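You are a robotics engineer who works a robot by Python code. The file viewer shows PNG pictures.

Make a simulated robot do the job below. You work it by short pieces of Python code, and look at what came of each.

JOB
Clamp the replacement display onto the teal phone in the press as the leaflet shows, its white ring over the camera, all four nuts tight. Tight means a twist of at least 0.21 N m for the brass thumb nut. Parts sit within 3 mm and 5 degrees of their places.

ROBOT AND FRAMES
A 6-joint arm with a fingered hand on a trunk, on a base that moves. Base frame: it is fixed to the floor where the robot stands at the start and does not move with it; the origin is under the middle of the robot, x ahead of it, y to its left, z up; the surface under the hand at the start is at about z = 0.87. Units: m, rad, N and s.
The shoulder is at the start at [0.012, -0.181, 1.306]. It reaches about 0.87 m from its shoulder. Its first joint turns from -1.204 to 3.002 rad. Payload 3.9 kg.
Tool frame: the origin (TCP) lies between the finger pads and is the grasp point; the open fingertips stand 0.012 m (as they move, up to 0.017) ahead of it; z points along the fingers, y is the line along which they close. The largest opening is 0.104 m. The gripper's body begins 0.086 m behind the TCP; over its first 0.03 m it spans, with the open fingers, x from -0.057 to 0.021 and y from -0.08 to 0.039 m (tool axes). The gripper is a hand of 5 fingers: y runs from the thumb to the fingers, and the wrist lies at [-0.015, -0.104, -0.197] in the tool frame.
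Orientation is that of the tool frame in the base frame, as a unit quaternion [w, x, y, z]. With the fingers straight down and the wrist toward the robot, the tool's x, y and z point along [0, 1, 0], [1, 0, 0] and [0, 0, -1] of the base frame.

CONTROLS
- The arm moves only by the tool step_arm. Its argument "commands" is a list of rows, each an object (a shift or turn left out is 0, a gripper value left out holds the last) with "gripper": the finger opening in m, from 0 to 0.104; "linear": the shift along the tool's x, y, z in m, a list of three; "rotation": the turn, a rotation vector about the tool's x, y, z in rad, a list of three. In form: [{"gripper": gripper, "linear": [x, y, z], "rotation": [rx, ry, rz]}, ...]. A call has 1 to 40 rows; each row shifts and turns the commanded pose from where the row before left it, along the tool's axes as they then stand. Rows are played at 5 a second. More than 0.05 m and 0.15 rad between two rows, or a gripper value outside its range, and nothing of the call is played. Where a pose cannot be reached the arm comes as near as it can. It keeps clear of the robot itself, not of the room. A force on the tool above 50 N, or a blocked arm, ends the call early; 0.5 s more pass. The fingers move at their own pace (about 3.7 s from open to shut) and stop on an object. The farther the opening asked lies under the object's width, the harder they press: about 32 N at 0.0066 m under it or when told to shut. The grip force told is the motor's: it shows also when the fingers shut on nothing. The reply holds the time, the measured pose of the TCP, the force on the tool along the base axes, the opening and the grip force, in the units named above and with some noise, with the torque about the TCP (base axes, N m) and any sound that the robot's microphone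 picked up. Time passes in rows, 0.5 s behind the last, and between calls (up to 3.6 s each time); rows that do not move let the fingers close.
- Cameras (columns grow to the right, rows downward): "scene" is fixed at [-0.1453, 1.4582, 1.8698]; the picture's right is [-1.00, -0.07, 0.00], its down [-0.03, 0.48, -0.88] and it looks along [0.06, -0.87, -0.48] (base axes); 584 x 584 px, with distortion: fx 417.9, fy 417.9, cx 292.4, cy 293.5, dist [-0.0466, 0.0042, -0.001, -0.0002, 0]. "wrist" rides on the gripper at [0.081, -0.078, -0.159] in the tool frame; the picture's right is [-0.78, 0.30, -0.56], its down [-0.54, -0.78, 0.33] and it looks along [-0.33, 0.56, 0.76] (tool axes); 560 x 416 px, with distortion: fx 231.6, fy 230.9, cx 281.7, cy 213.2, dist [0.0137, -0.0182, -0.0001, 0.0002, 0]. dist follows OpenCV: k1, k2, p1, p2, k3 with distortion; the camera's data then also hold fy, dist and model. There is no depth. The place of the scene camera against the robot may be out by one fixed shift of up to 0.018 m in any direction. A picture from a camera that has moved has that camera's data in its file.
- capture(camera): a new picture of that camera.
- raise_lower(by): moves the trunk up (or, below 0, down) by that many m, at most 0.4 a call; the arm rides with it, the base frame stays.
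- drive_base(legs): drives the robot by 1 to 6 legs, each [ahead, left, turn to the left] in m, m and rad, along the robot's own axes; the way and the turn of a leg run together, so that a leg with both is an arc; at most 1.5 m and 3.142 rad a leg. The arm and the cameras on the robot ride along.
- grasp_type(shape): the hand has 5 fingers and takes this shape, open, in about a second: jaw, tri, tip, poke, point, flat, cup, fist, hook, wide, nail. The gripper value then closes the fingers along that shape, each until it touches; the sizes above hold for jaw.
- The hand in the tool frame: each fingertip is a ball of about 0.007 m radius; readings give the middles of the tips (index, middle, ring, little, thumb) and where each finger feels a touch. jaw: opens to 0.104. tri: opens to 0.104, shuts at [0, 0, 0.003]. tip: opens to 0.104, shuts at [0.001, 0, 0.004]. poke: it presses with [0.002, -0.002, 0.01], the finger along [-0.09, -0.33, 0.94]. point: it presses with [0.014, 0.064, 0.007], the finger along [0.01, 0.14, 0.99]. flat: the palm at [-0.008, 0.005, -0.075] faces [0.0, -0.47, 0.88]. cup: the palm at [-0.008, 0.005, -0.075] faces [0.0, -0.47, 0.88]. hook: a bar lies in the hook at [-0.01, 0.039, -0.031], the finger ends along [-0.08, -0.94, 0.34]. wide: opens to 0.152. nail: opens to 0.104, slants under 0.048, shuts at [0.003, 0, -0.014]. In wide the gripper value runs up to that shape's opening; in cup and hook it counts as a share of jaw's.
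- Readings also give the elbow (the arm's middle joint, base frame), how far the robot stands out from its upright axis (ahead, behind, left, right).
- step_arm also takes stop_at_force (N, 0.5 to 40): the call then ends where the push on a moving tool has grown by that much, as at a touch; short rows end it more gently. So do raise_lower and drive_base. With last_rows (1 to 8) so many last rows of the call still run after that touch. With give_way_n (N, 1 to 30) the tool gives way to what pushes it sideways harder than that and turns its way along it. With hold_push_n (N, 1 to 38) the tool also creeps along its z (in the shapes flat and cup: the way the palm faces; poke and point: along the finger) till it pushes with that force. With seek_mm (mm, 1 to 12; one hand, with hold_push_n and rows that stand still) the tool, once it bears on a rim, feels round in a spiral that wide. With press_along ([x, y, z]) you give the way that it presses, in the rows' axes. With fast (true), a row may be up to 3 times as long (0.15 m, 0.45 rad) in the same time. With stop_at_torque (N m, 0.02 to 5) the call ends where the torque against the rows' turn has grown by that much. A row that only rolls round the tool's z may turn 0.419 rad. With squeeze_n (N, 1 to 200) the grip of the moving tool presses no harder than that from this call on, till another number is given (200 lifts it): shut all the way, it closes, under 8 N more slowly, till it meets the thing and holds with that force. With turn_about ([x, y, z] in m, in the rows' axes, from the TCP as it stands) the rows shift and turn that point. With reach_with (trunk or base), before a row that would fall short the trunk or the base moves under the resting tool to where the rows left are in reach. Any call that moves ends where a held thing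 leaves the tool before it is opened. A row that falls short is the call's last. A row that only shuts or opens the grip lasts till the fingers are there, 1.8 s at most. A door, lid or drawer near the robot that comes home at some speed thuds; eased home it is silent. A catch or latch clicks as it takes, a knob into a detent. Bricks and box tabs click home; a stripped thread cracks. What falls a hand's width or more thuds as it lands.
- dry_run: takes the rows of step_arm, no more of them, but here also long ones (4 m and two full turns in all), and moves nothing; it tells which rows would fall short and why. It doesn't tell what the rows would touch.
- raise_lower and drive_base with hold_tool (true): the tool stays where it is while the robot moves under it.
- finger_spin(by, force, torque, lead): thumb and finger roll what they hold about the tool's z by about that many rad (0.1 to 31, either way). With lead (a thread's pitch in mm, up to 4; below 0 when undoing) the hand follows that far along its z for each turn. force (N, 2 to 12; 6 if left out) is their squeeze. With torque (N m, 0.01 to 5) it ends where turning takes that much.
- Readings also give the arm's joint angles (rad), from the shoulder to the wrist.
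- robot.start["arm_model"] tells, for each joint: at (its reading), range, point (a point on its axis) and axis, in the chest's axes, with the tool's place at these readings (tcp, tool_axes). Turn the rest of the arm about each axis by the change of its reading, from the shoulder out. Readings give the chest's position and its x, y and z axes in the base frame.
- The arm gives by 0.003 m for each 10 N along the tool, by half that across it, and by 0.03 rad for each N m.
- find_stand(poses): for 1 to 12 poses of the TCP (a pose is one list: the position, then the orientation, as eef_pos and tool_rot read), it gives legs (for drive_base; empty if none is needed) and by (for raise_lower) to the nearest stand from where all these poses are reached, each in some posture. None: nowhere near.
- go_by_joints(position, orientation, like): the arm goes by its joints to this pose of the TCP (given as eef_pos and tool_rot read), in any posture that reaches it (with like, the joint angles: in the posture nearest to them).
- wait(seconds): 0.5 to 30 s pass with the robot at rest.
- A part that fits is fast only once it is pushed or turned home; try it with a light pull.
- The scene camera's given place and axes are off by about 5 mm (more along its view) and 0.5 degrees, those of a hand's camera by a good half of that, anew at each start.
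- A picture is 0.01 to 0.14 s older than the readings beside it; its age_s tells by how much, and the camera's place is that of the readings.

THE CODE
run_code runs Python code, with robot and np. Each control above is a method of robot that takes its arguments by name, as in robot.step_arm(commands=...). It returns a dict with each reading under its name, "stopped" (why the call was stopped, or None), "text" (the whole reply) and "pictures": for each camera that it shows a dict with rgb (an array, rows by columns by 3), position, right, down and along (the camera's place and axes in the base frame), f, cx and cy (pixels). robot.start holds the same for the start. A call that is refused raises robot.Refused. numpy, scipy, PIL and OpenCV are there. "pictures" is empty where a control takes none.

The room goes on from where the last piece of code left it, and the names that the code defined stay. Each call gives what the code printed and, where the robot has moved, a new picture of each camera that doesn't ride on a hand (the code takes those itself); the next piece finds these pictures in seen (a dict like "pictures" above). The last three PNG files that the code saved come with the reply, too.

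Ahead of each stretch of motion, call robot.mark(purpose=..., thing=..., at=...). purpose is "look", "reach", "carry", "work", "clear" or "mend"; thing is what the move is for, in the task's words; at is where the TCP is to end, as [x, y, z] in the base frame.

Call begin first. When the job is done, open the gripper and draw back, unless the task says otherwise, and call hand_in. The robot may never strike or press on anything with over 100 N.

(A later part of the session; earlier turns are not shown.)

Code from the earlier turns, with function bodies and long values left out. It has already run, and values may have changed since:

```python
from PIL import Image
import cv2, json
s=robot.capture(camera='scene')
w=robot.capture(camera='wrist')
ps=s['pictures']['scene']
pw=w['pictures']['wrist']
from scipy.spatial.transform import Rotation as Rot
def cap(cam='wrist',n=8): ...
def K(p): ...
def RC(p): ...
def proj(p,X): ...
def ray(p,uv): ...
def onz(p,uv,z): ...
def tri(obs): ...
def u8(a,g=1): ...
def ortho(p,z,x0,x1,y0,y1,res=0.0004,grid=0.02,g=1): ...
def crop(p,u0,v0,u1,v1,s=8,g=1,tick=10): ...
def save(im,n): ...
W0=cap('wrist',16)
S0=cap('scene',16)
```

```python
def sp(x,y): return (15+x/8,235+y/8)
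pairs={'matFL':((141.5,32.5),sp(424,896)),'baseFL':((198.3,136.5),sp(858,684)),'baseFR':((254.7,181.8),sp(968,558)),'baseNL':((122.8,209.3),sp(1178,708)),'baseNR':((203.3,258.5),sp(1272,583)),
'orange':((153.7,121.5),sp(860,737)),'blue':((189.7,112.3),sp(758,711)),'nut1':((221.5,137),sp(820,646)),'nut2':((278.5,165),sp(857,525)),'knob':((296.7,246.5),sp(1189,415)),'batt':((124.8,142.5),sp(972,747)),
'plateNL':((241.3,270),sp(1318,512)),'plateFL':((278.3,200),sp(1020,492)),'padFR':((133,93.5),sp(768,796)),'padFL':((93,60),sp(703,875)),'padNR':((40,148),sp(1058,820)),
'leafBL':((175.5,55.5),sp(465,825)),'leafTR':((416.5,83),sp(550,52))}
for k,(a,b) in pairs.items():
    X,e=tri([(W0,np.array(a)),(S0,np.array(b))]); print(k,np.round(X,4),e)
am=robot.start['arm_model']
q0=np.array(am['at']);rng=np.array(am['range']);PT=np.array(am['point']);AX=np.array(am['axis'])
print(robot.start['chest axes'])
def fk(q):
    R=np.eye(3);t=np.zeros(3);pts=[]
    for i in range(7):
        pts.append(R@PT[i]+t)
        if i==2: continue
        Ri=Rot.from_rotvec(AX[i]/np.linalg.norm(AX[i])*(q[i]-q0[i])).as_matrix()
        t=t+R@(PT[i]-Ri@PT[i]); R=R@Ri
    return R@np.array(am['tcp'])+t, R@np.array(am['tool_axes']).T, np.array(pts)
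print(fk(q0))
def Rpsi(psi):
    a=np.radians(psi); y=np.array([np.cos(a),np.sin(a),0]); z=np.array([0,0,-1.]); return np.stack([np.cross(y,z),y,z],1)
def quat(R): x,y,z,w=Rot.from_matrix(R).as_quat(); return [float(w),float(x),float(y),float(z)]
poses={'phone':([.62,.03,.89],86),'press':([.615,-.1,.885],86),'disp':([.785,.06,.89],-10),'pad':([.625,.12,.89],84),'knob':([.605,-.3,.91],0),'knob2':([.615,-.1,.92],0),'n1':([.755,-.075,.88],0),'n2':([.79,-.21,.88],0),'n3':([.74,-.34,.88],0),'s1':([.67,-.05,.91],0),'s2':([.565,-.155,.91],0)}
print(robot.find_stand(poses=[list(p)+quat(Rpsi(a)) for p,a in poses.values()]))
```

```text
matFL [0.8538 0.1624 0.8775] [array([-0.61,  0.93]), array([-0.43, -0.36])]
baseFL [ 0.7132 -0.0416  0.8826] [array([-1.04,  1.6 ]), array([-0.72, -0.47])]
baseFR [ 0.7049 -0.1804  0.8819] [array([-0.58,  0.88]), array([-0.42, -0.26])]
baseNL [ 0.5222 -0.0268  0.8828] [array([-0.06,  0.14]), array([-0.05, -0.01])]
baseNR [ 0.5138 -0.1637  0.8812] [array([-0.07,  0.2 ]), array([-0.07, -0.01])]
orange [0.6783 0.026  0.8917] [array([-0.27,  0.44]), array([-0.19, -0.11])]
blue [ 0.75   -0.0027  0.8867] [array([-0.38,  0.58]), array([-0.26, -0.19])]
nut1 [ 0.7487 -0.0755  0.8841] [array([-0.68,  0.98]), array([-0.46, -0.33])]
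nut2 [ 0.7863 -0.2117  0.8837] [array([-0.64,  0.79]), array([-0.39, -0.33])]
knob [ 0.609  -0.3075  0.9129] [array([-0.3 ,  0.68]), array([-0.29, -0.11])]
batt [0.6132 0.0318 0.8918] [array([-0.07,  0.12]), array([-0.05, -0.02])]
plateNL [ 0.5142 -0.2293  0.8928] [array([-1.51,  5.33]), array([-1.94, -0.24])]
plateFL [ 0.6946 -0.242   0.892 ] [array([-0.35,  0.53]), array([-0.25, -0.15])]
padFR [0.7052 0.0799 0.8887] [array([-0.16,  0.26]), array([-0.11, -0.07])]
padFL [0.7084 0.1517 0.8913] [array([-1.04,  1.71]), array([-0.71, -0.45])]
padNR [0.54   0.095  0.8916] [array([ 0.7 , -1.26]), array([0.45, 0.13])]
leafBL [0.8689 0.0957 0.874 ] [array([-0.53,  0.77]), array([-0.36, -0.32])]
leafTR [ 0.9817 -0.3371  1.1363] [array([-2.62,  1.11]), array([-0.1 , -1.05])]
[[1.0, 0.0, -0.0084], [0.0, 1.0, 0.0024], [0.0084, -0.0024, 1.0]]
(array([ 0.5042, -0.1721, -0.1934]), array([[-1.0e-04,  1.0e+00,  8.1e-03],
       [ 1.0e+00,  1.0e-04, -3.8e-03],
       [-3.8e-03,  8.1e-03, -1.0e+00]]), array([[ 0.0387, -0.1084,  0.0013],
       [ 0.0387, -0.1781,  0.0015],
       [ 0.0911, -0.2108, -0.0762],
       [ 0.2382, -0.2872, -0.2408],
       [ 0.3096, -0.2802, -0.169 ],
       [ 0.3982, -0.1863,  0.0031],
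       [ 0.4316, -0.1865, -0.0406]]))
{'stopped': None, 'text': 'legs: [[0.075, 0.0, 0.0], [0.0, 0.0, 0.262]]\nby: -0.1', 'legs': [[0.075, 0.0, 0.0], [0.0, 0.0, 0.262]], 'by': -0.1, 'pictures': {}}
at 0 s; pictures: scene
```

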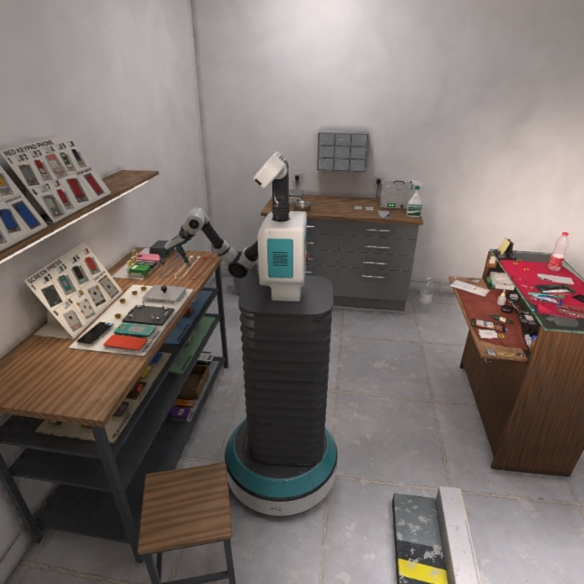

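```python
from scipy.optimize import least_squares
idx=[0,1,3,4,5,6]
CP0=np.array(robot.start['chest position']); CR0=np.array(robot.start['chest axes']).T
def Rz(a): return Rot.from_rotvec([0,0,a]).as_matrix()
AXn=AX/np.maximum(np.linalg.norm(AX,axis=1),1e-9)[:,None]
def rodr(a,t):
    Kx=np.array([[0,-a[2],a[1]],[a[2],0,-a[0]],[-a[1],a[0],0]]); return np.eye(3)+np.sin(t)*Kx+(1-np.cos(t))*Kx@Kx
TA=Rot.from_matrix(np.array(am['tool_axes']).T).as_matrix(); TC=np.array(am['tcp'])
def fkj(q):
    R=np.eye(3);t=np.zeros(3);P=[];A=[]
    for i in idx:
        P.append(R@PT[i]+t);A.append(R@AXn[i])
        Ri=rodr(AXn[i],q[i]-q0[i]); t=t+R@(PT[i]-Ri@PT[i]); R=R@Ri
    p=R@TC+t; P=np.array(P);A=np.array(A)
    return p,R@TA,np.r_[np.cross(A,p-P).T,A.T],P
def ik(p,R,q,cp,cr):
    pt=cr.T@(np.array(p)-cp); Rt=cr.T@R; q=q.copy()
    for it in range(80):
        pp,RR,J,P=fkj(q); e=np.r_[pt-pp,cv2.Rodrigues(Rt@RR.T)[0].ravel()*0.3]
        if np.linalg.norm(e)<2e-4: break
        J=J.copy();J[3:]*=0.3
        d=J.T@np.linalg.solve(J@J.T+1e-4*np.eye(6),e); d*=min(1,0.25/np.abs(d).max()); q[idx]+=d
    m=np.minimum(q-rng[:,0],rng[:,1]-q)[idx]
    return q,np.linalg.norm(e),m,(P@cr.T+cp)
def stand(dx,dy,h,dz): return Rz(h)@CP0+np.array([dx,dy,dz]),Rz(h)@CR0
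np.set_printoptions(precision=4,suppress=True,linewidth=160)
for st in [(0.075,0,0.262,-0.1),(0.12,0,0,-0.05),(0.13,0.05,0,0),(0.12,0.1,0,-0.1)]:
    cp,cr=stand(*st); print(st)
    for k,(p,a) in poses.items():
        q,e,m,P=ik(p,Rpsi(a),q0,cp,cr); print('  ',k,np.round(q[idx],2),round(e,4),round(m.min(),2),np.round(P[2],2))
```

```text
(0.075, 0, 0.262, -0.1)
   phone [ 0.66  0.19  1.29 -2.35  1.72 -4.27] 0.0 -1.27 [ 0.36 -0.18  0.97]
   press [ 0.56  0.5   1.32 -2.06  1.71 -4.36] 0.0 -1.35 [ 0.35 -0.28  0.98]
   disp [ 0.96 -0.05  0.92 -3.46  1.3  -2.68] 0.0002 -0.59 [ 0.41 -0.08  1.04]
   pad [ 0.74 -0.    1.18 -2.54  1.64 -4.22] 0.0001 -1.22 [ 0.37 -0.11  0.98]
   knob [-0.04  1.35  1.78 -2.12  1.   -2.58] 0.0001 0.42 [ 0.24 -0.48  1.13]
   knob2 [ 0.41  0.44  1.97 -2.87  1.72 -2.79] 0.0 -0.0 [ 0.31 -0.27  0.94]
   n1 [ 0.7   0.27  1.31 -3.03  1.37 -2.97] 0.0002 -0.17 [ 0.38 -0.2   0.98]
   n2 [ 0.76  0.52  1.05 -2.75  1.21 -3.14] 0.0 -0.14 [ 0.39 -0.28  1.02]
   n3 [ 0.55  0.84  1.11 -2.38  1.14 -3.23] 0.0001 -0.23 [ 0.33 -0.37  1.03]
   s1 [ 0.54  0.23  1.74 -3.07  1.64 -2.9 ] 0.0 -0.21 [ 0.34 -0.19  0.94]
   s2 [ 0.21  0.77  2.11 -2.6   1.61 -2.57] 0.0 0.26 [ 0.27 -0.37  0.98]
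(0.12, 0, 0, -0.05)
   phone [ 0.6  -0.12  1.24 -2.6   1.72 -4.46] 0.0001 -1.46 [ 0.34 -0.14  1.  ]
   press [ 0.57  0.16  1.27 -2.34  1.77 -4.54] 0.0 -1.54 [ 0.33 -0.24  1.  ]
   disp [ 0.92 -0.33  0.78 -3.62  1.13 -2.69] 0.0001 -0.75 [ 0.4  -0.07  1.09]
   pad [ 0.64 -0.3   1.11 -2.76  1.59 -4.4 ] 0.0 -1.4 [ 0.34 -0.08  1.02]
   knob [ 0.24  0.71  1.77 -2.48  1.31 -3.  ] 0.0002 -0.0 [ 0.22 -0.4   1.02]
   knob2 [ 0.3  -0.02  1.96 -3.16  1.61 -3.15] 0.0 -0.3 [ 0.26 -0.18  0.95]
   n1 [ 0.65 -0.06  1.24 -3.21  1.24 -3.12] 0.0 -0.35 [ 0.35 -0.16  1.01]
   n2 [ 0.78  0.2   0.98 -2.92  1.12 -3.27] 0.0 -0.26 [ 0.38 -0.25  1.04]
   n3 [ 0.65  0.48  1.07 -2.6   1.13 -3.39] 0.0 -0.39 [ 0.33 -0.33  1.04]
   s1 [ 0.43 -0.17  1.71 -3.31  1.48 -3.17] 0.0001 -0.45 [ 0.29 -0.12  0.97]
   s2 [ 0.17  0.25  2.1  -2.92  1.6  -3.02] 0.0001 -0.06 [ 0.21 -0.26  0.95]
(0.13, 0.05, 0, 0)
   phone [ 0.52 -0.01  1.22 -2.51  1.65 -4.56] 0.0 -1.56 [ 0.33 -0.13  1.03]
   press [ 0.5   0.26  1.18 -2.26  1.68 -4.67] 0.0 -1.67 [ 0.32 -0.22  1.04]
   disp [ 0.78 -0.25  0.89 -3.55  1.07 -2.76] 0.0002 -0.68 [ 0.39 -0.05  1.1 ]
   pad [ 0.55 -0.2   1.14 -2.68  1.55 -4.49] 0.0 -1.49 [ 0.33 -0.07  1.04]
   knob [ 0.13  0.8   1.63 -2.37  1.09 -3.1 ] 0.0 -0.09 [ 0.2  -0.37  1.08]
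   knob2 [ 0.21  0.17  1.9  -2.98  1.45 -3.09] 0.0 -0.12 [ 0.24 -0.19  0.99]
   n1 [ 0.58  0.04  1.19 -3.09  1.13 -3.16] 0.0001 -0.23 [ 0.35 -0.15  1.05]
   n2 [ 0.74  0.28  0.84 -2.8   0.96 -3.37] 0.0 -0.37 [ 0.38 -0.22  1.09]
   n3 [ 0.64  0.53  0.85 -2.47  0.95 -3.56] 0.0 -0.56 [ 0.33 -0.3   1.09]
   s1 [ 0.34 -0.01  1.68 -3.15  1.37 -3.14] 0.0 -0.29 [ 0.28 -0.13  1.  ]
   s2 [ 0.06  0.44  2.   -2.77  1.37 -2.96] 0.0 0.04 [ 0.19 -0.27  1.01]
(0.12, 0.1, 0, -0.1)
   phone [ 0.64  0.1   1.34 -2.38  1.86 -4.43] 0.0 -1.42 [ 0.35 -0.11  0.96]
   press [ 0.64  0.39  1.24 -2.13  1.86 -4.56] 0.0 -1.56 [ 0.34 -0.21  0.98]
   disp [ 0.83 -0.17  1.14 -3.42  1.34 -2.9 ] 0.0 -0.56 [ 0.39 -0.02  1.01]
   pad [ 0.66 -0.11  1.32 -2.57  1.81 -4.36] 0.0 -1.36 [ 0.35 -0.05  0.96]
   knob [ 0.26  1.    1.6  -2.15  1.2  -3.11] 0.0 -0.11 [ 0.21 -0.36  1.04]
   knob2 [ 0.41  0.4   1.95 -2.76  1.68 -3.  ] 0.0 0.0 [ 0.28 -0.21  0.94]
   n1 [ 0.7   0.16  1.32 -2.98  1.37 -3.18] 0.0001 -0.18 [ 0.36 -0.13  0.97]
   n2 [ 0.86  0.39  0.92 -2.73  1.17 -3.39] 0.0 -0.39 [ 0.38 -0.21  1.03]
   n3 [ 0.79  0.64  0.85 -2.43  1.14 -3.59] 0.0 -0.59 [ 0.34 -0.28  1.04]
   s1 [ 0.51  0.15  1.77 -2.99  1.63 -3.11] 0.0 -0.13 [ 0.32 -0.13  0.94]
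   s2 [ 0.24  0.73  2.04 -2.48  1.52 -2.84] 0.0001 0.16 [ 0.22 -0.3   0.97]
at 0 s; pictures: none, as the robot has not moved
```

```python
qB=np.array([0.6,0.2,0,1.6,0.4,-1.7,0.0])
res=[]
import itertools
for st in itertools.product([0.0,0.06,0.1,0.13],[-0.05,0,0.05,0.1],[0,0.25,0.5,0.75],[0,-0.05,-0.1]):
    cp,cr=stand(*st); ms=[];el=[];q3=[]
    for k,(p,a) in poses.items():
        for dz in (0,0.08):
            q,e,m,P=ik(np.array(p)+[0,0,dz],Rpsi(a),qB,cp,cr); ms.append(m.min() if e<1e-3 else -1); q3.append(q[3])
        if ms[-1]<0: break
    res.append((round(min(ms),2),round(min(q3),2),st))
res.sort(reverse=True)
for r in res[:25]: print(r)
print([r for r in res if r[2][3]==0][:10])
cp,cr=stand(*res[0][2])
for k,(p,a) in poses.items():
    q,e,m,P=ik(p,Rpsi(a),qB,cp,cr); print('  ',k,np.round(q[idx],2),round(e,4),round(m.min(),2),np.round(P[2],2))
# shelf front edge: intersect the two planes of sight
def plane(p,a,b):
    d=ray(p,[a,b]); n=np.cross(d[0],d[1]); return n/np.linalg.norm(n)
n=plane(W0,(538,0),(559,41))
for uv in [(158,175),(80,217),(1,261)]:
    d=ray(S0,uv)[0]; t=n@(W0['position']-S0['position'])/(n@d); print(S0['position']+t*d)
print(onz(S0,[(104,426),(221,254)],0.87), onz(S0,[(226,368),(140,560)],0), onz(S0,[(226,462),(146,474),(232,538)],0.45))
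```

```text
(np.float64(0.15), np.float64(0.34), (0.06, 0.05, 0.25, 0))
(np.float64(0.1), np.float64(0.61), (0.1, 0, 0.25, 0))
(np.float64(0.07), np.float64(0.3), (0.06, 0, 0.25, -0.05))
(np.float64(0.04), np.float64(0.47), (0.1, 0.1, 0, 0))
(np.float64(0.01), np.float64(0.21), (0.1, -0.05, 0.25, 0))
(np.float64(-0.0), np.float64(1.61), (0.1, 0, 0.25, -0.05))
(np.float64(-0.0), np.float64(0.54), (0.1, -0.05, 0.25, -0.05))
(np.float64(-0.01), np.float64(1.86), (0.1, -0.05, 0.5, -0.1))
(np.float64(-0.01), np.float64(1.67), (0.1, 0.05, 0.25, -0.05))
(np.float64(-0.01), np.float64(1.44), (0.13, 0.05, 0, 0))
(np.float64(-0.01), np.float64(1.24), (0.06, 0.05, 0, -0.1))
(np.float64(-0.01), np.float64(1.22), (0.1, 0, 0.5, -0.1))
(np.float64(-0.01), np.float64(0.82), (0.06, -0.05, 0, 0))
(np.float64(-0.02), np.float64(1.65), (0.13, -0.05, 0.25, -0.05))
(np.float64(-0.02), np.float64(1.49), (0.13, 0.1, 0, 0))
(np.float64(-0.02), np.float64(1.49), (0.06, 0, 0.25, -0.1))
(np.float64(-0.02), np.float64(1.38), (0.13, 0, 0, 0))
(np.float64(-0.02), np.float64(0.97), (0.06, -0.05, 0, -0.05))
(np.float64(-0.03), np.float64(1.59), (0.06, 0.1, 0.25, -0.1))
(np.float64(-0.03), np.float64(1.4), (0.06, -0.05, 0.25, -0.1))
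(np.float64(-0.03), np.float64(1.39), (0.1, 0.05, 0, -0.05))
(np.float64(-0.03), np.float64(1.07), (0.06, -0.05, 0, -0.1))
(np.float64(-0.04), np.float64(1.55), (0.06, 0.05, 0.25, -0.1))
(np.float64(-0.04), np.float64(1.48), (0.13, 0, 0, -0.05))
(np.float64(-0.04), np.float64(1.24), (0.13, 0.1, 0.25, -0.05))
[(np.float64(0.15), np.float64(0.34), (0.06, 0.05, 0.25, 0)), (np.float64(0.1), np.float64(0.61), (0.1, 0, 0.25, 0)), (np.float64(0.04), np.float64(0.47), (0.1, 0.1, 0, 0)), (np.float64(0.01), np.float64(0.21), (0.1, -0.05, 0.25, 0)), (np.float64(-0.01), np.float64(1.44), (0.13, 0.05, 0, 0)), (np.float64(-0.01), np.float64(0.82), (0.06, -0.05, 0, 0)), (np.float64(-0.02), np.float64(1.49), (0.13, 0.1, 0, 0)), (np.float64(-0.02), np.float64(1.38), (0.13, 0, 0, 0)), (np.float64(-0.05), np.float64(0.63), (0.13, -0.05, 0.25, 0)), (np.float64(-0.07), np.float64(1.12), (0.1, -0.05, 0, 0))]
   phone [ 0.57  0.07  1.36  0.68 -1.68 -1.12] 0.0 0.33 [ 0.32 -0.1   1.04]
   press [ 0.48  0.39  1.4   0.99 -1.68 -1.18] 0.0 0.33 [ 0.31 -0.2   1.05]
   disp [ 1.01 -0.15  0.34 -0.54 -0.84  0.79] 0.0 0.25 [ 0.39 -0.    1.16]
   pad [ 0.65 -0.12  1.22  0.49 -1.58 -1.08] 0.0 0.28 [ 0.32 -0.03  1.06]
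   knob [-0.07  0.86  1.79  0.58 -1.05  0.48] 0.0 0.72 [ 0.19 -0.36  1.09]
   knob2 [ 0.24  0.1   1.82 -0.05 -1.43  0.25] 0.0001 0.5 [ 0.23 -0.13  0.99]
   n1 [ 0.66  0.08  1.03 -0.08 -1.05  0.24] 0.0001 0.48 [ 0.34 -0.09  1.06]
   n2 [ 0.82  0.32  0.72  0.21 -0.91  0.02] 0.0001 0.68 [ 0.38 -0.16  1.11]
   n3 [ 0.62  0.58  0.91  0.53 -0.96 -0.11] 0.0001 0.87 [ 0.34 -0.25  1.1 ]
   s1 [ 0.42 -0.01  1.53 -0.17 -1.32  0.24] 0.0 0.39 [ 0.27 -0.08  1.02]
   s2 [ 0.02  0.32  2.01  0.11 -1.4   0.36] 0.0 0.5 [ 0.17 -0.21  0.99]
[ 0.7972 -0.9305  1.3131]
[ 0.8344 -0.1175  1.3292]
[0.8521 0.3407 1.3379]
[[ 0.5152  0.5551  0.87  ]
 [ 0.437  -0.8234  0.87  ]] [[ 0.4745 -0.8227  0.    ]
 [ 0.5823  0.5106  0.    ]] [[0.2023 0.3259 0.45  ]
 [0.509  0.4083 0.45  ]
 [0.1177 0.6398 0.45  ]]
at 0 s; pictures: none, as the robot has not moved
```

```python
PP={'phone':([.615,.03,.89],[86],.05),'press':([.615,-.1,.885],[86],.06),'disp':([.785,.06,.89],[-10],.05),'pad':([.625,.12,.89],[84],.05),'knob':([.605,-.3,.91],[30,60],.05),'knob2':([.615,-.1,.92],[30,60],.04),'n1':([.75,-.075,.88],[0,30,60],.06),'n2':([.787,-.21,.88],[0,30],.06),'n3':([.73,-.34,.88],[0,30],.06),'s1':([.67,-.05,.91],[0,30,60],.03),'s2':([.56,-.155,.91],[0,30,60],.03),'s3':([.567,-.045,.91],[0,30,60],.03)}
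def ev(st,pr=False):
    cp,cr=stand(*st); out=[]
    for k,(p,As,h) in PP.items():
        best=[]
        for a in As:
            ms=[]
            for dz in (0,h):
                q,e,m,P=ik(np.array(p)+[0,0,dz],Rpsi(a),qB,cp,cr); ms.append(min(m.min(),(q[3]-0.3)/2) if e<1e-3 else -1)
            best.append(min(ms))
            if pr: print(k,a,np.round(q[idx],2),np.round(ms,2),np.round(P[2],2))
        out.append(max(best))
    return min(out)
res=sorted([(round(float(ev(st)),2),st) for st in itertools.product([0.08,0.1,0.12,0.14],[-0.04,-0.02,0],[0.1,0.2,0.3,0.4],[0,0.03])],reverse=True)
print(res[:20])
ev((0.1,0,0.25,0),True)
```

```text
[(0.17, (0.1, 0, 0.3, 0)), (0.15, (0.12, 0, 0.3, 0.03)), (0.14, (0.1, 0, 0.3, 0.03)), (0.13, (0.1, -0.02, 0.3, 0)), (0.11, (0.12, -0.02, 0.3, 0.03)), (0.1, (0.08, 0, 0.3, 0)), (0.09, (0.1, -0.04, 0.3, 0)), (0.08, (0.1, -0.02, 0.3, 0.03)), (0.07, (0.12, -0.04, 0.3, 0.03)), (0.06, (0.1, 0, 0.2, 0)), (0.04, (0.12, 0, 0.2, 0.03)), (0.03, (0.12, 0, 0.2, 0)), (0.03, (0.08, -0.02, 0.3, 0)), (0.02, (0.1, -0.02, 0.2, 0)), (0.01, (0.14, 0, 0.2, 0.03)), (0.01, (0.12, -0.02, 0.2, 0.03)), (-0.01, (0.14, 0, 0.2, 0)), (-0.01, (0.12, -0.02, 0.2, 0)), (-0.01, (0.08, -0.04, 0.4, 0.03)), (-0.02, (0.1, 0, 0.2, 0.03))]
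phone 86 [ 0.51 -0.08  1.63  0.55 -1.84 -0.99] [0.29 0.16] [ 0.33 -0.1   1.03]
press 86 [ 0.41  0.33  1.75  0.97 -1.82 -0.93] [0.3  0.19] [ 0.33 -0.24  1.03]
disp -10 [ 0.86 -0.28  0.78 -0.58 -1.13  0.69] [0.14 0.12] [ 0.38 -0.02  1.12]
pad 84 [ 0.6  -0.29  1.43  0.33 -1.71 -0.99] [0.13 0.11] [ 0.33 -0.03  1.06]
knob 30 [-0.35  1.34  2.01  1.06 -0.71  0.25] [0.6 0.5] [ 0.24 -0.48  1.23]
knob 60 [-0.03  1.16  1.81  1.54 -1.1  -0.66] [0.71 0.7 ] [ 0.26 -0.46  1.17]
knob2 30 [ 0.24  0.11  2.03  0.27 -1.62 -0.16] [0.5  0.38] [ 0.27 -0.18  0.99]
knob2 60 [ 0.31  0.3   1.94  0.75 -1.68 -0.51] [0.42 0.33] [ 0.3  -0.24  1.01]
n1 0 [ 0.58 -0.05  1.37 -0.2  -1.32  0.25] [0.36 0.35] [ 0.35 -0.11  1.05]
n1 30 [ 0.61  0.08  1.39  0.25 -1.37 -0.27] [0.48 0.48] [ 0.37 -0.15  1.05]
n1 60 [ 0.73  0.18  1.21  0.62 -1.49 -0.79] [0.38 0.45] [ 0.4  -0.17  1.08]
n2 0 [ 0.62  0.27  1.26  0.13 -1.25  0.16] [0.41 0.48] [ 0.38 -0.21  1.06]
n2 30 [ 0.69  0.38  1.18  0.57 -1.29 -0.42] [0.36 0.44] [ 0.4  -0.24  1.09]
n3 0 [ 0.36  0.65  1.49  0.5  -1.22  0.2 ] [0.53 0.59] [ 0.32 -0.34  1.07]
n3 30 [ 0.45  0.73  1.34  0.95 -1.24 -0.44] [0.45 0.52] [ 0.34 -0.35  1.1 ]
s1 0 [ 0.38 -0.2   1.68 -0.34 -1.42  0.2 ] [0.21 0.21] [ 0.28 -0.07  1.02]
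s1 30 [ 0.4  -0.03  1.74  0.13 -1.5  -0.24] [0.37 0.37] [ 0.3  -0.12  1.01]
s1 60 [ 0.48  0.11  1.64  0.56 -1.62 -0.65] [0.46 0.39] [ 0.34 -0.16  1.03]
s2 0 [ 0.01  0.06  2.19 -0.1  -1.57  0.24] [0.38 0.32] [ 0.19 -0.18  0.98]
s2 30 [-0.04  0.4   2.22  0.47 -1.48  0.  ] [0.35 0.29] [ 0.2  -0.29  1.  ]
s2 60 [ 0.02  0.62  2.12  0.97 -1.44 -0.4 ] [0.45 0.39] [ 0.24 -0.35  1.04]
s3 0 [ 0.12 -0.42  2.01 -0.51 -1.44  0.04] [ 0.01 -0.02] [ 0.18 -0.03  1.01]
s3 30 [ 0.14 -0.2   2.09 -0.01 -1.61 -0.31] [0.22 0.21] [ 0.21 -0.09  0.99]
s3 60 [ 0.21  0.04  2.05  0.49 -1.74 -0.58] [0.35 0.26] [ 0.25 -0.16  0.99]
at 0 s; pictures: none, as the robot has not moved
```

```python
ST=(0.1,0,0.3,0); cp,cr=stand(*ST)
for p,a,tilt in [((0.62,-0.02,1.03),80,0),((0.63,-0.02,1.05),70,0),((0.63,-0.0,1.06),75,10),((0.62,0.0,1.07),80,15)]:
    R=Rpsi(a)@Rot.from_rotvec([-np.radians(tilt),0,0]).as_matrix()
    q,e,m,P=ik(p,R,qB,cp,cr); pp,RR,_,_=fkj(q); print(q,e,m.min(),CR0@pp+CP0,R[:,2])
for s in np.linspace(0,1,11):
    pp,RR,_,P=fkj(q0+(q-q0)*s); print(round(s,1),CR0@pp+CP0,CR0@P[2]+CP0)
```

```text
[ 0.5457  0.1608  0.      1.8871  0.8013 -1.9733 -0.6586] 3.510119762832613e-05 0.03381055834907465 [ 0.4909 -0.1728  1.03  ] [ 0.  0. -1.]
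[ 0.5692  0.1378  0.      1.9195  0.6987 -1.9629 -0.5232] 7.195597821288008e-07 0.04426729175756128 [ 0.5005 -0.1757  1.05  ] [ 0.  0. -1.]
[ 0.5305  0.2173  0.      1.9466  0.9209 -1.8083 -0.5264] 3.011254458087229e-06 0.19880264813580495 [ 0.5064 -0.1566  1.06  ] [ 0.0449  0.1677 -0.9848]
[ 0.5039  0.3094  0.      1.9721  1.1117 -1.7318 -0.5406] 0.00014837593958525082 0.27531442885833823 [ 0.4967 -0.1536  1.07  ] [ 0.0449  0.2549 -0.9659]
0.0 [ 0.4756 -0.1745  1.108 ] [ 0.2092 -0.2895  1.0625]
0.1 [ 0.4866 -0.0807  1.1741] [ 0.2072 -0.2888  1.0606]
0.2 [ 0.4551 -0.0214  1.2817] [ 0.2051 -0.288   1.0586]
0.3 [ 0.412  -0.0361  1.4037] [ 0.2031 -0.2872  1.0567]
0.4 [ 0.3979 -0.1249  1.4973] [ 0.201  -0.2864  1.0548]
0.5 [ 0.4355 -0.2466  1.5238] [ 0.1989 -0.2857  1.0529]
0.6 [ 0.5134 -0.3415  1.4704] [ 0.1968 -0.2849  1.0511]
0.7 [ 0.5915 -0.3657  1.3574] [ 0.1947 -0.2841  1.0492]
0.8 [ 0.6244 -0.3156  1.2279] [ 0.1925 -0.2833  1.0474]
0.9 [ 0.589  -0.2274  1.1248] [ 0.1903 -0.2826  1.0456]
1.0 [ 0.4967 -0.1536  1.07  ] [ 0.1882 -0.2818  1.0438]
at 0 s; pictures: none, as the robot has not moved
```

```python
R=Rpsi(75)@Rot.from_rotvec([-np.radians(10),0,0]).as_matrix()
q,e,m,P=ik((0.63,0,1.06),R,qB,cp,cr); pp,RR,_,_=fkj(q)
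p1=CR0@pp+CP0; R1=CR0@RR
robot.mark(purpose='reach',thing='teal phone',at=[float(x) for x in p1])
try:
    r=robot.go_by_joints(position=[float(x) for x in p1],orientation=quat(R1),like=[float(x) for x in q]); print(r['text'])
except robot.Refused as ex: print('refused',ex)
```

```text
time_s: 9.6
eef_pos: [0.5058, -0.1571, 1.059]
tool_rot: [0.025, 0.276, 0.957, 0.085]
wrist_force: [0.0, -0.1, 1.0]
ft_torque: [-0.01, -0.01, 0.03]
gripper_width: 0.1037
gripper_force: 0.0
shape: jaw
fingertips: [[0.0059, 0.0579, 0.0035], [-0.011, 0.0591, 0.0034], [-0.0284, 0.0594, 0.0006], [-0.0432, 0.057, -0.0193], [0.0003, -0.059, 0.0026]]
joint angles: [0.529, 0.209, 0.0, 1.958, 0.911, -1.813, -0.524]
elbow: [0.1976, -0.2499, 1.038]
trunk travel left (down, up): [-0.408, 0.049]
robot x, y, heading: [0.0002, 0.0012, 0.002]
stands out: [0.581, 0.284, 0.284, 0.335]
chest position: [-0.0267, -0.0041, 1.3054]
chest axes: [[1.0, 0.0, -0.0082], [0.0, 1.0, 0.0023], [0.0082, -0.0023, 1.0]]
at 10 s; pictures: scene
```

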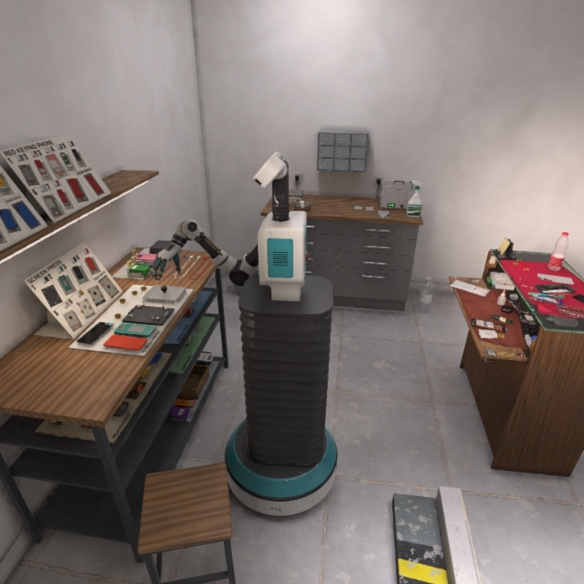

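```python
W1=cap('wrist',12); save(crop(W1,0,0,560,416,s=2.5,tick=50),'w1.png')
robot.mark(purpose='reach',thing='teal phone',at=[0.63,0.0,1.06])
r=robot.drive_base(legs=[[0.1,-0.008,0.3]]); print(r['text'])
W2=cap('wrist',12); save(crop(W2,0,0,560,416,s=2.5,tick=50),'w2.png')
L=[robot.capture(camera='wrist')['pictures']['wrist'] for _ in range(5)]
for l in L: print(l['position'],l['along'],l['age_s'])
```

```text
time_s: 11.4
eef_pos: [0.6292, 0.0063, 1.0591]
tool_rot: [0.01, 0.132, 0.987, 0.086]
wrist_force: [0.5, 0.1, -1.0]
ft_torque: [-0.02, 0.02, -0.02]
gripper_width: 0.1037
gripper_force: 0.0
shape: jaw
fingertips: [[0.0059, 0.0579, 0.0035], [-0.011, 0.0591, 0.0034], [-0.0284, 0.0594, 0.0006], [-0.0432, 0.057, -0.0193], [0.0003, -0.059, 0.0026]]
joint angles: [0.532, 0.206, 0.0, 1.953, 0.911, -1.817, -0.522]
elbow: [0.3636, -0.1714, 1.0423]
trunk travel left (down, up): [-0.409, 0.048]
robot x, y, heading: [0.103, 0.0059, 0.302]
stands out: [0.583, 0.31, 0.284, 0.335]
chest position: [0.0755, -0.0039, 1.3067]
chest axes: [[0.9559, 0.2936, -0.0093], [-0.2936, 0.9559, 0.0023], [0.0095, 0.0005, 1.0]]
[ 0.5269 -0.0754  1.2033] [ 0.4976  0.5694 -0.6543] 0.031
[ 0.5269 -0.0754  1.2033] [ 0.4976  0.5694 -0.6543] 0.031
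[ 0.5269 -0.0754  1.2033] [ 0.4976  0.5694 -0.6543] 0.031
[ 0.5269 -0.0754  1.2033] [ 0.4976  0.5694 -0.6543] 0.031
[ 0.5269 -0.0754  1.2033] [ 0.4976  0.5694 -0.6543] 0.031
at 11 s; pictures: scene, w1.png, w2.png
```

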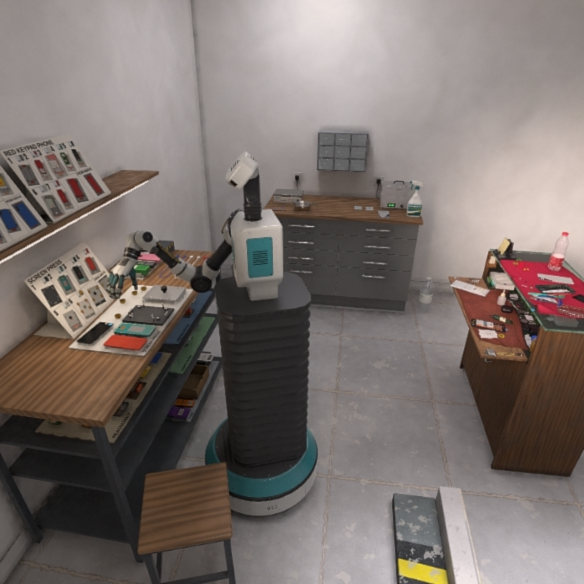

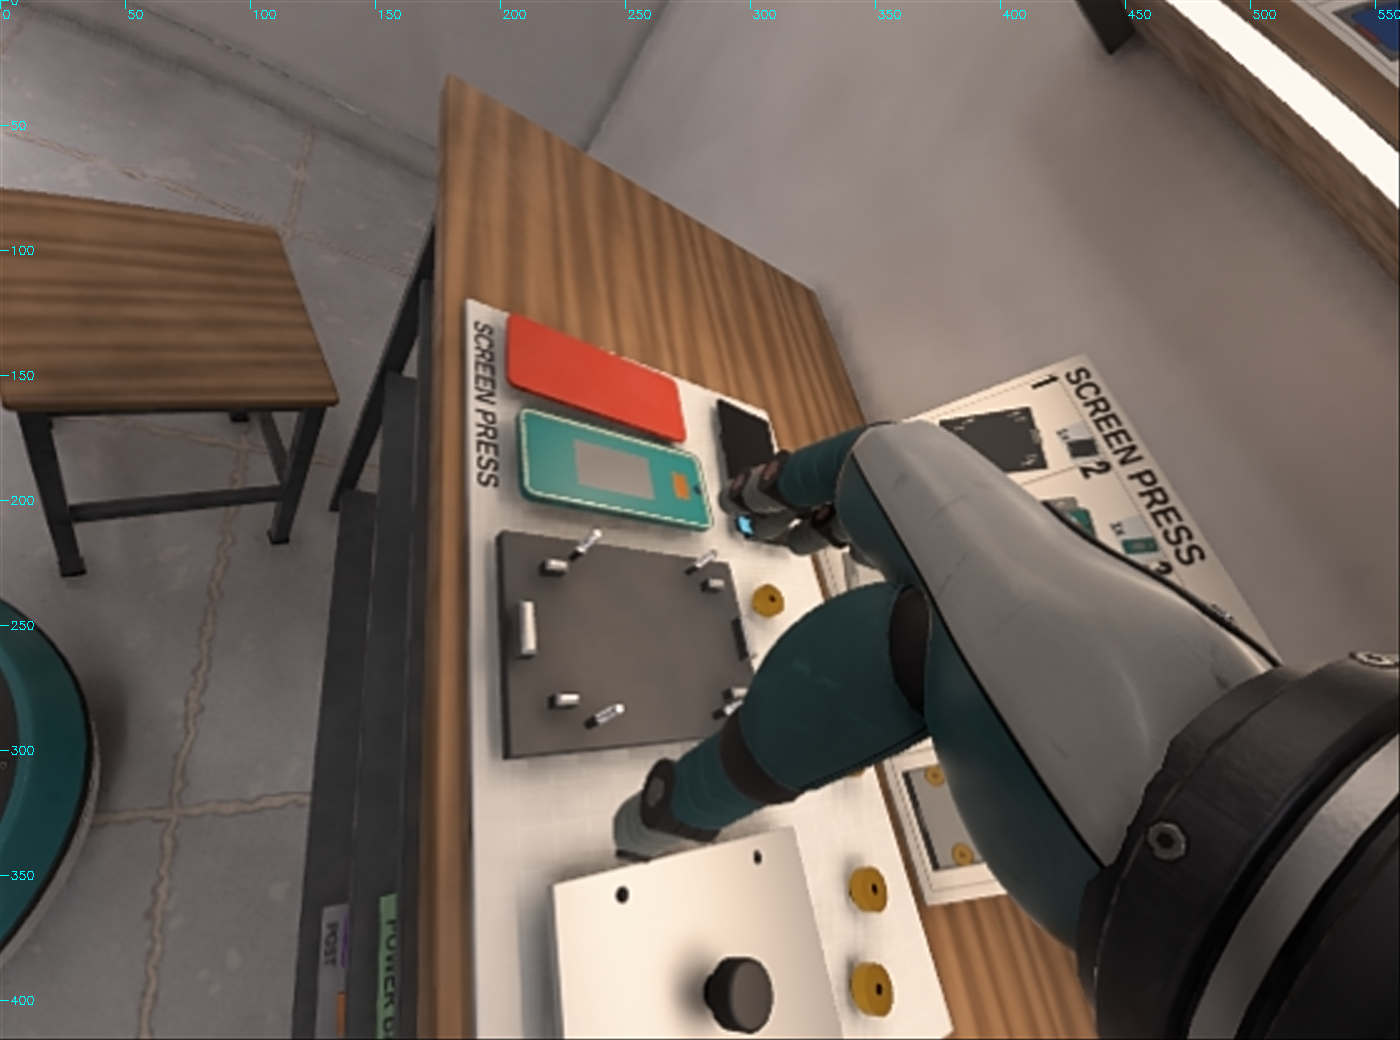

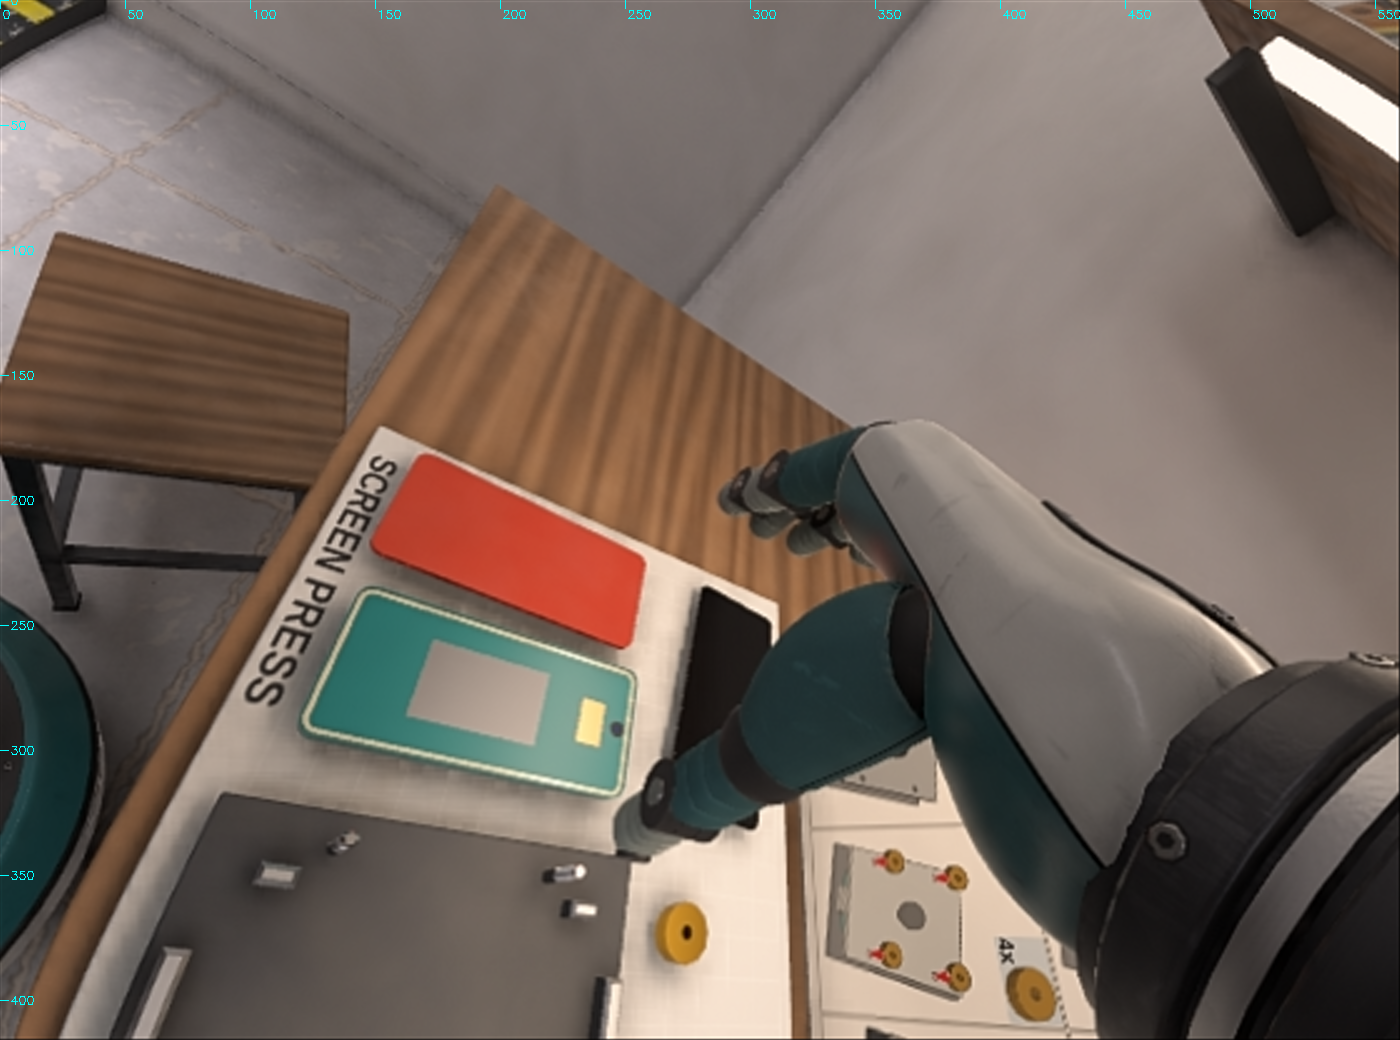

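```python
save(crop(W1,180,115,330,310,s=8),'a.png')
save(crop(W2,110,165,320,330,s=8),'b.png')
save(crop(W2,40,305,290,416,s=7),'c.png')
```

```text
at 11 s; pictures: a.png, b.png, c.png
```

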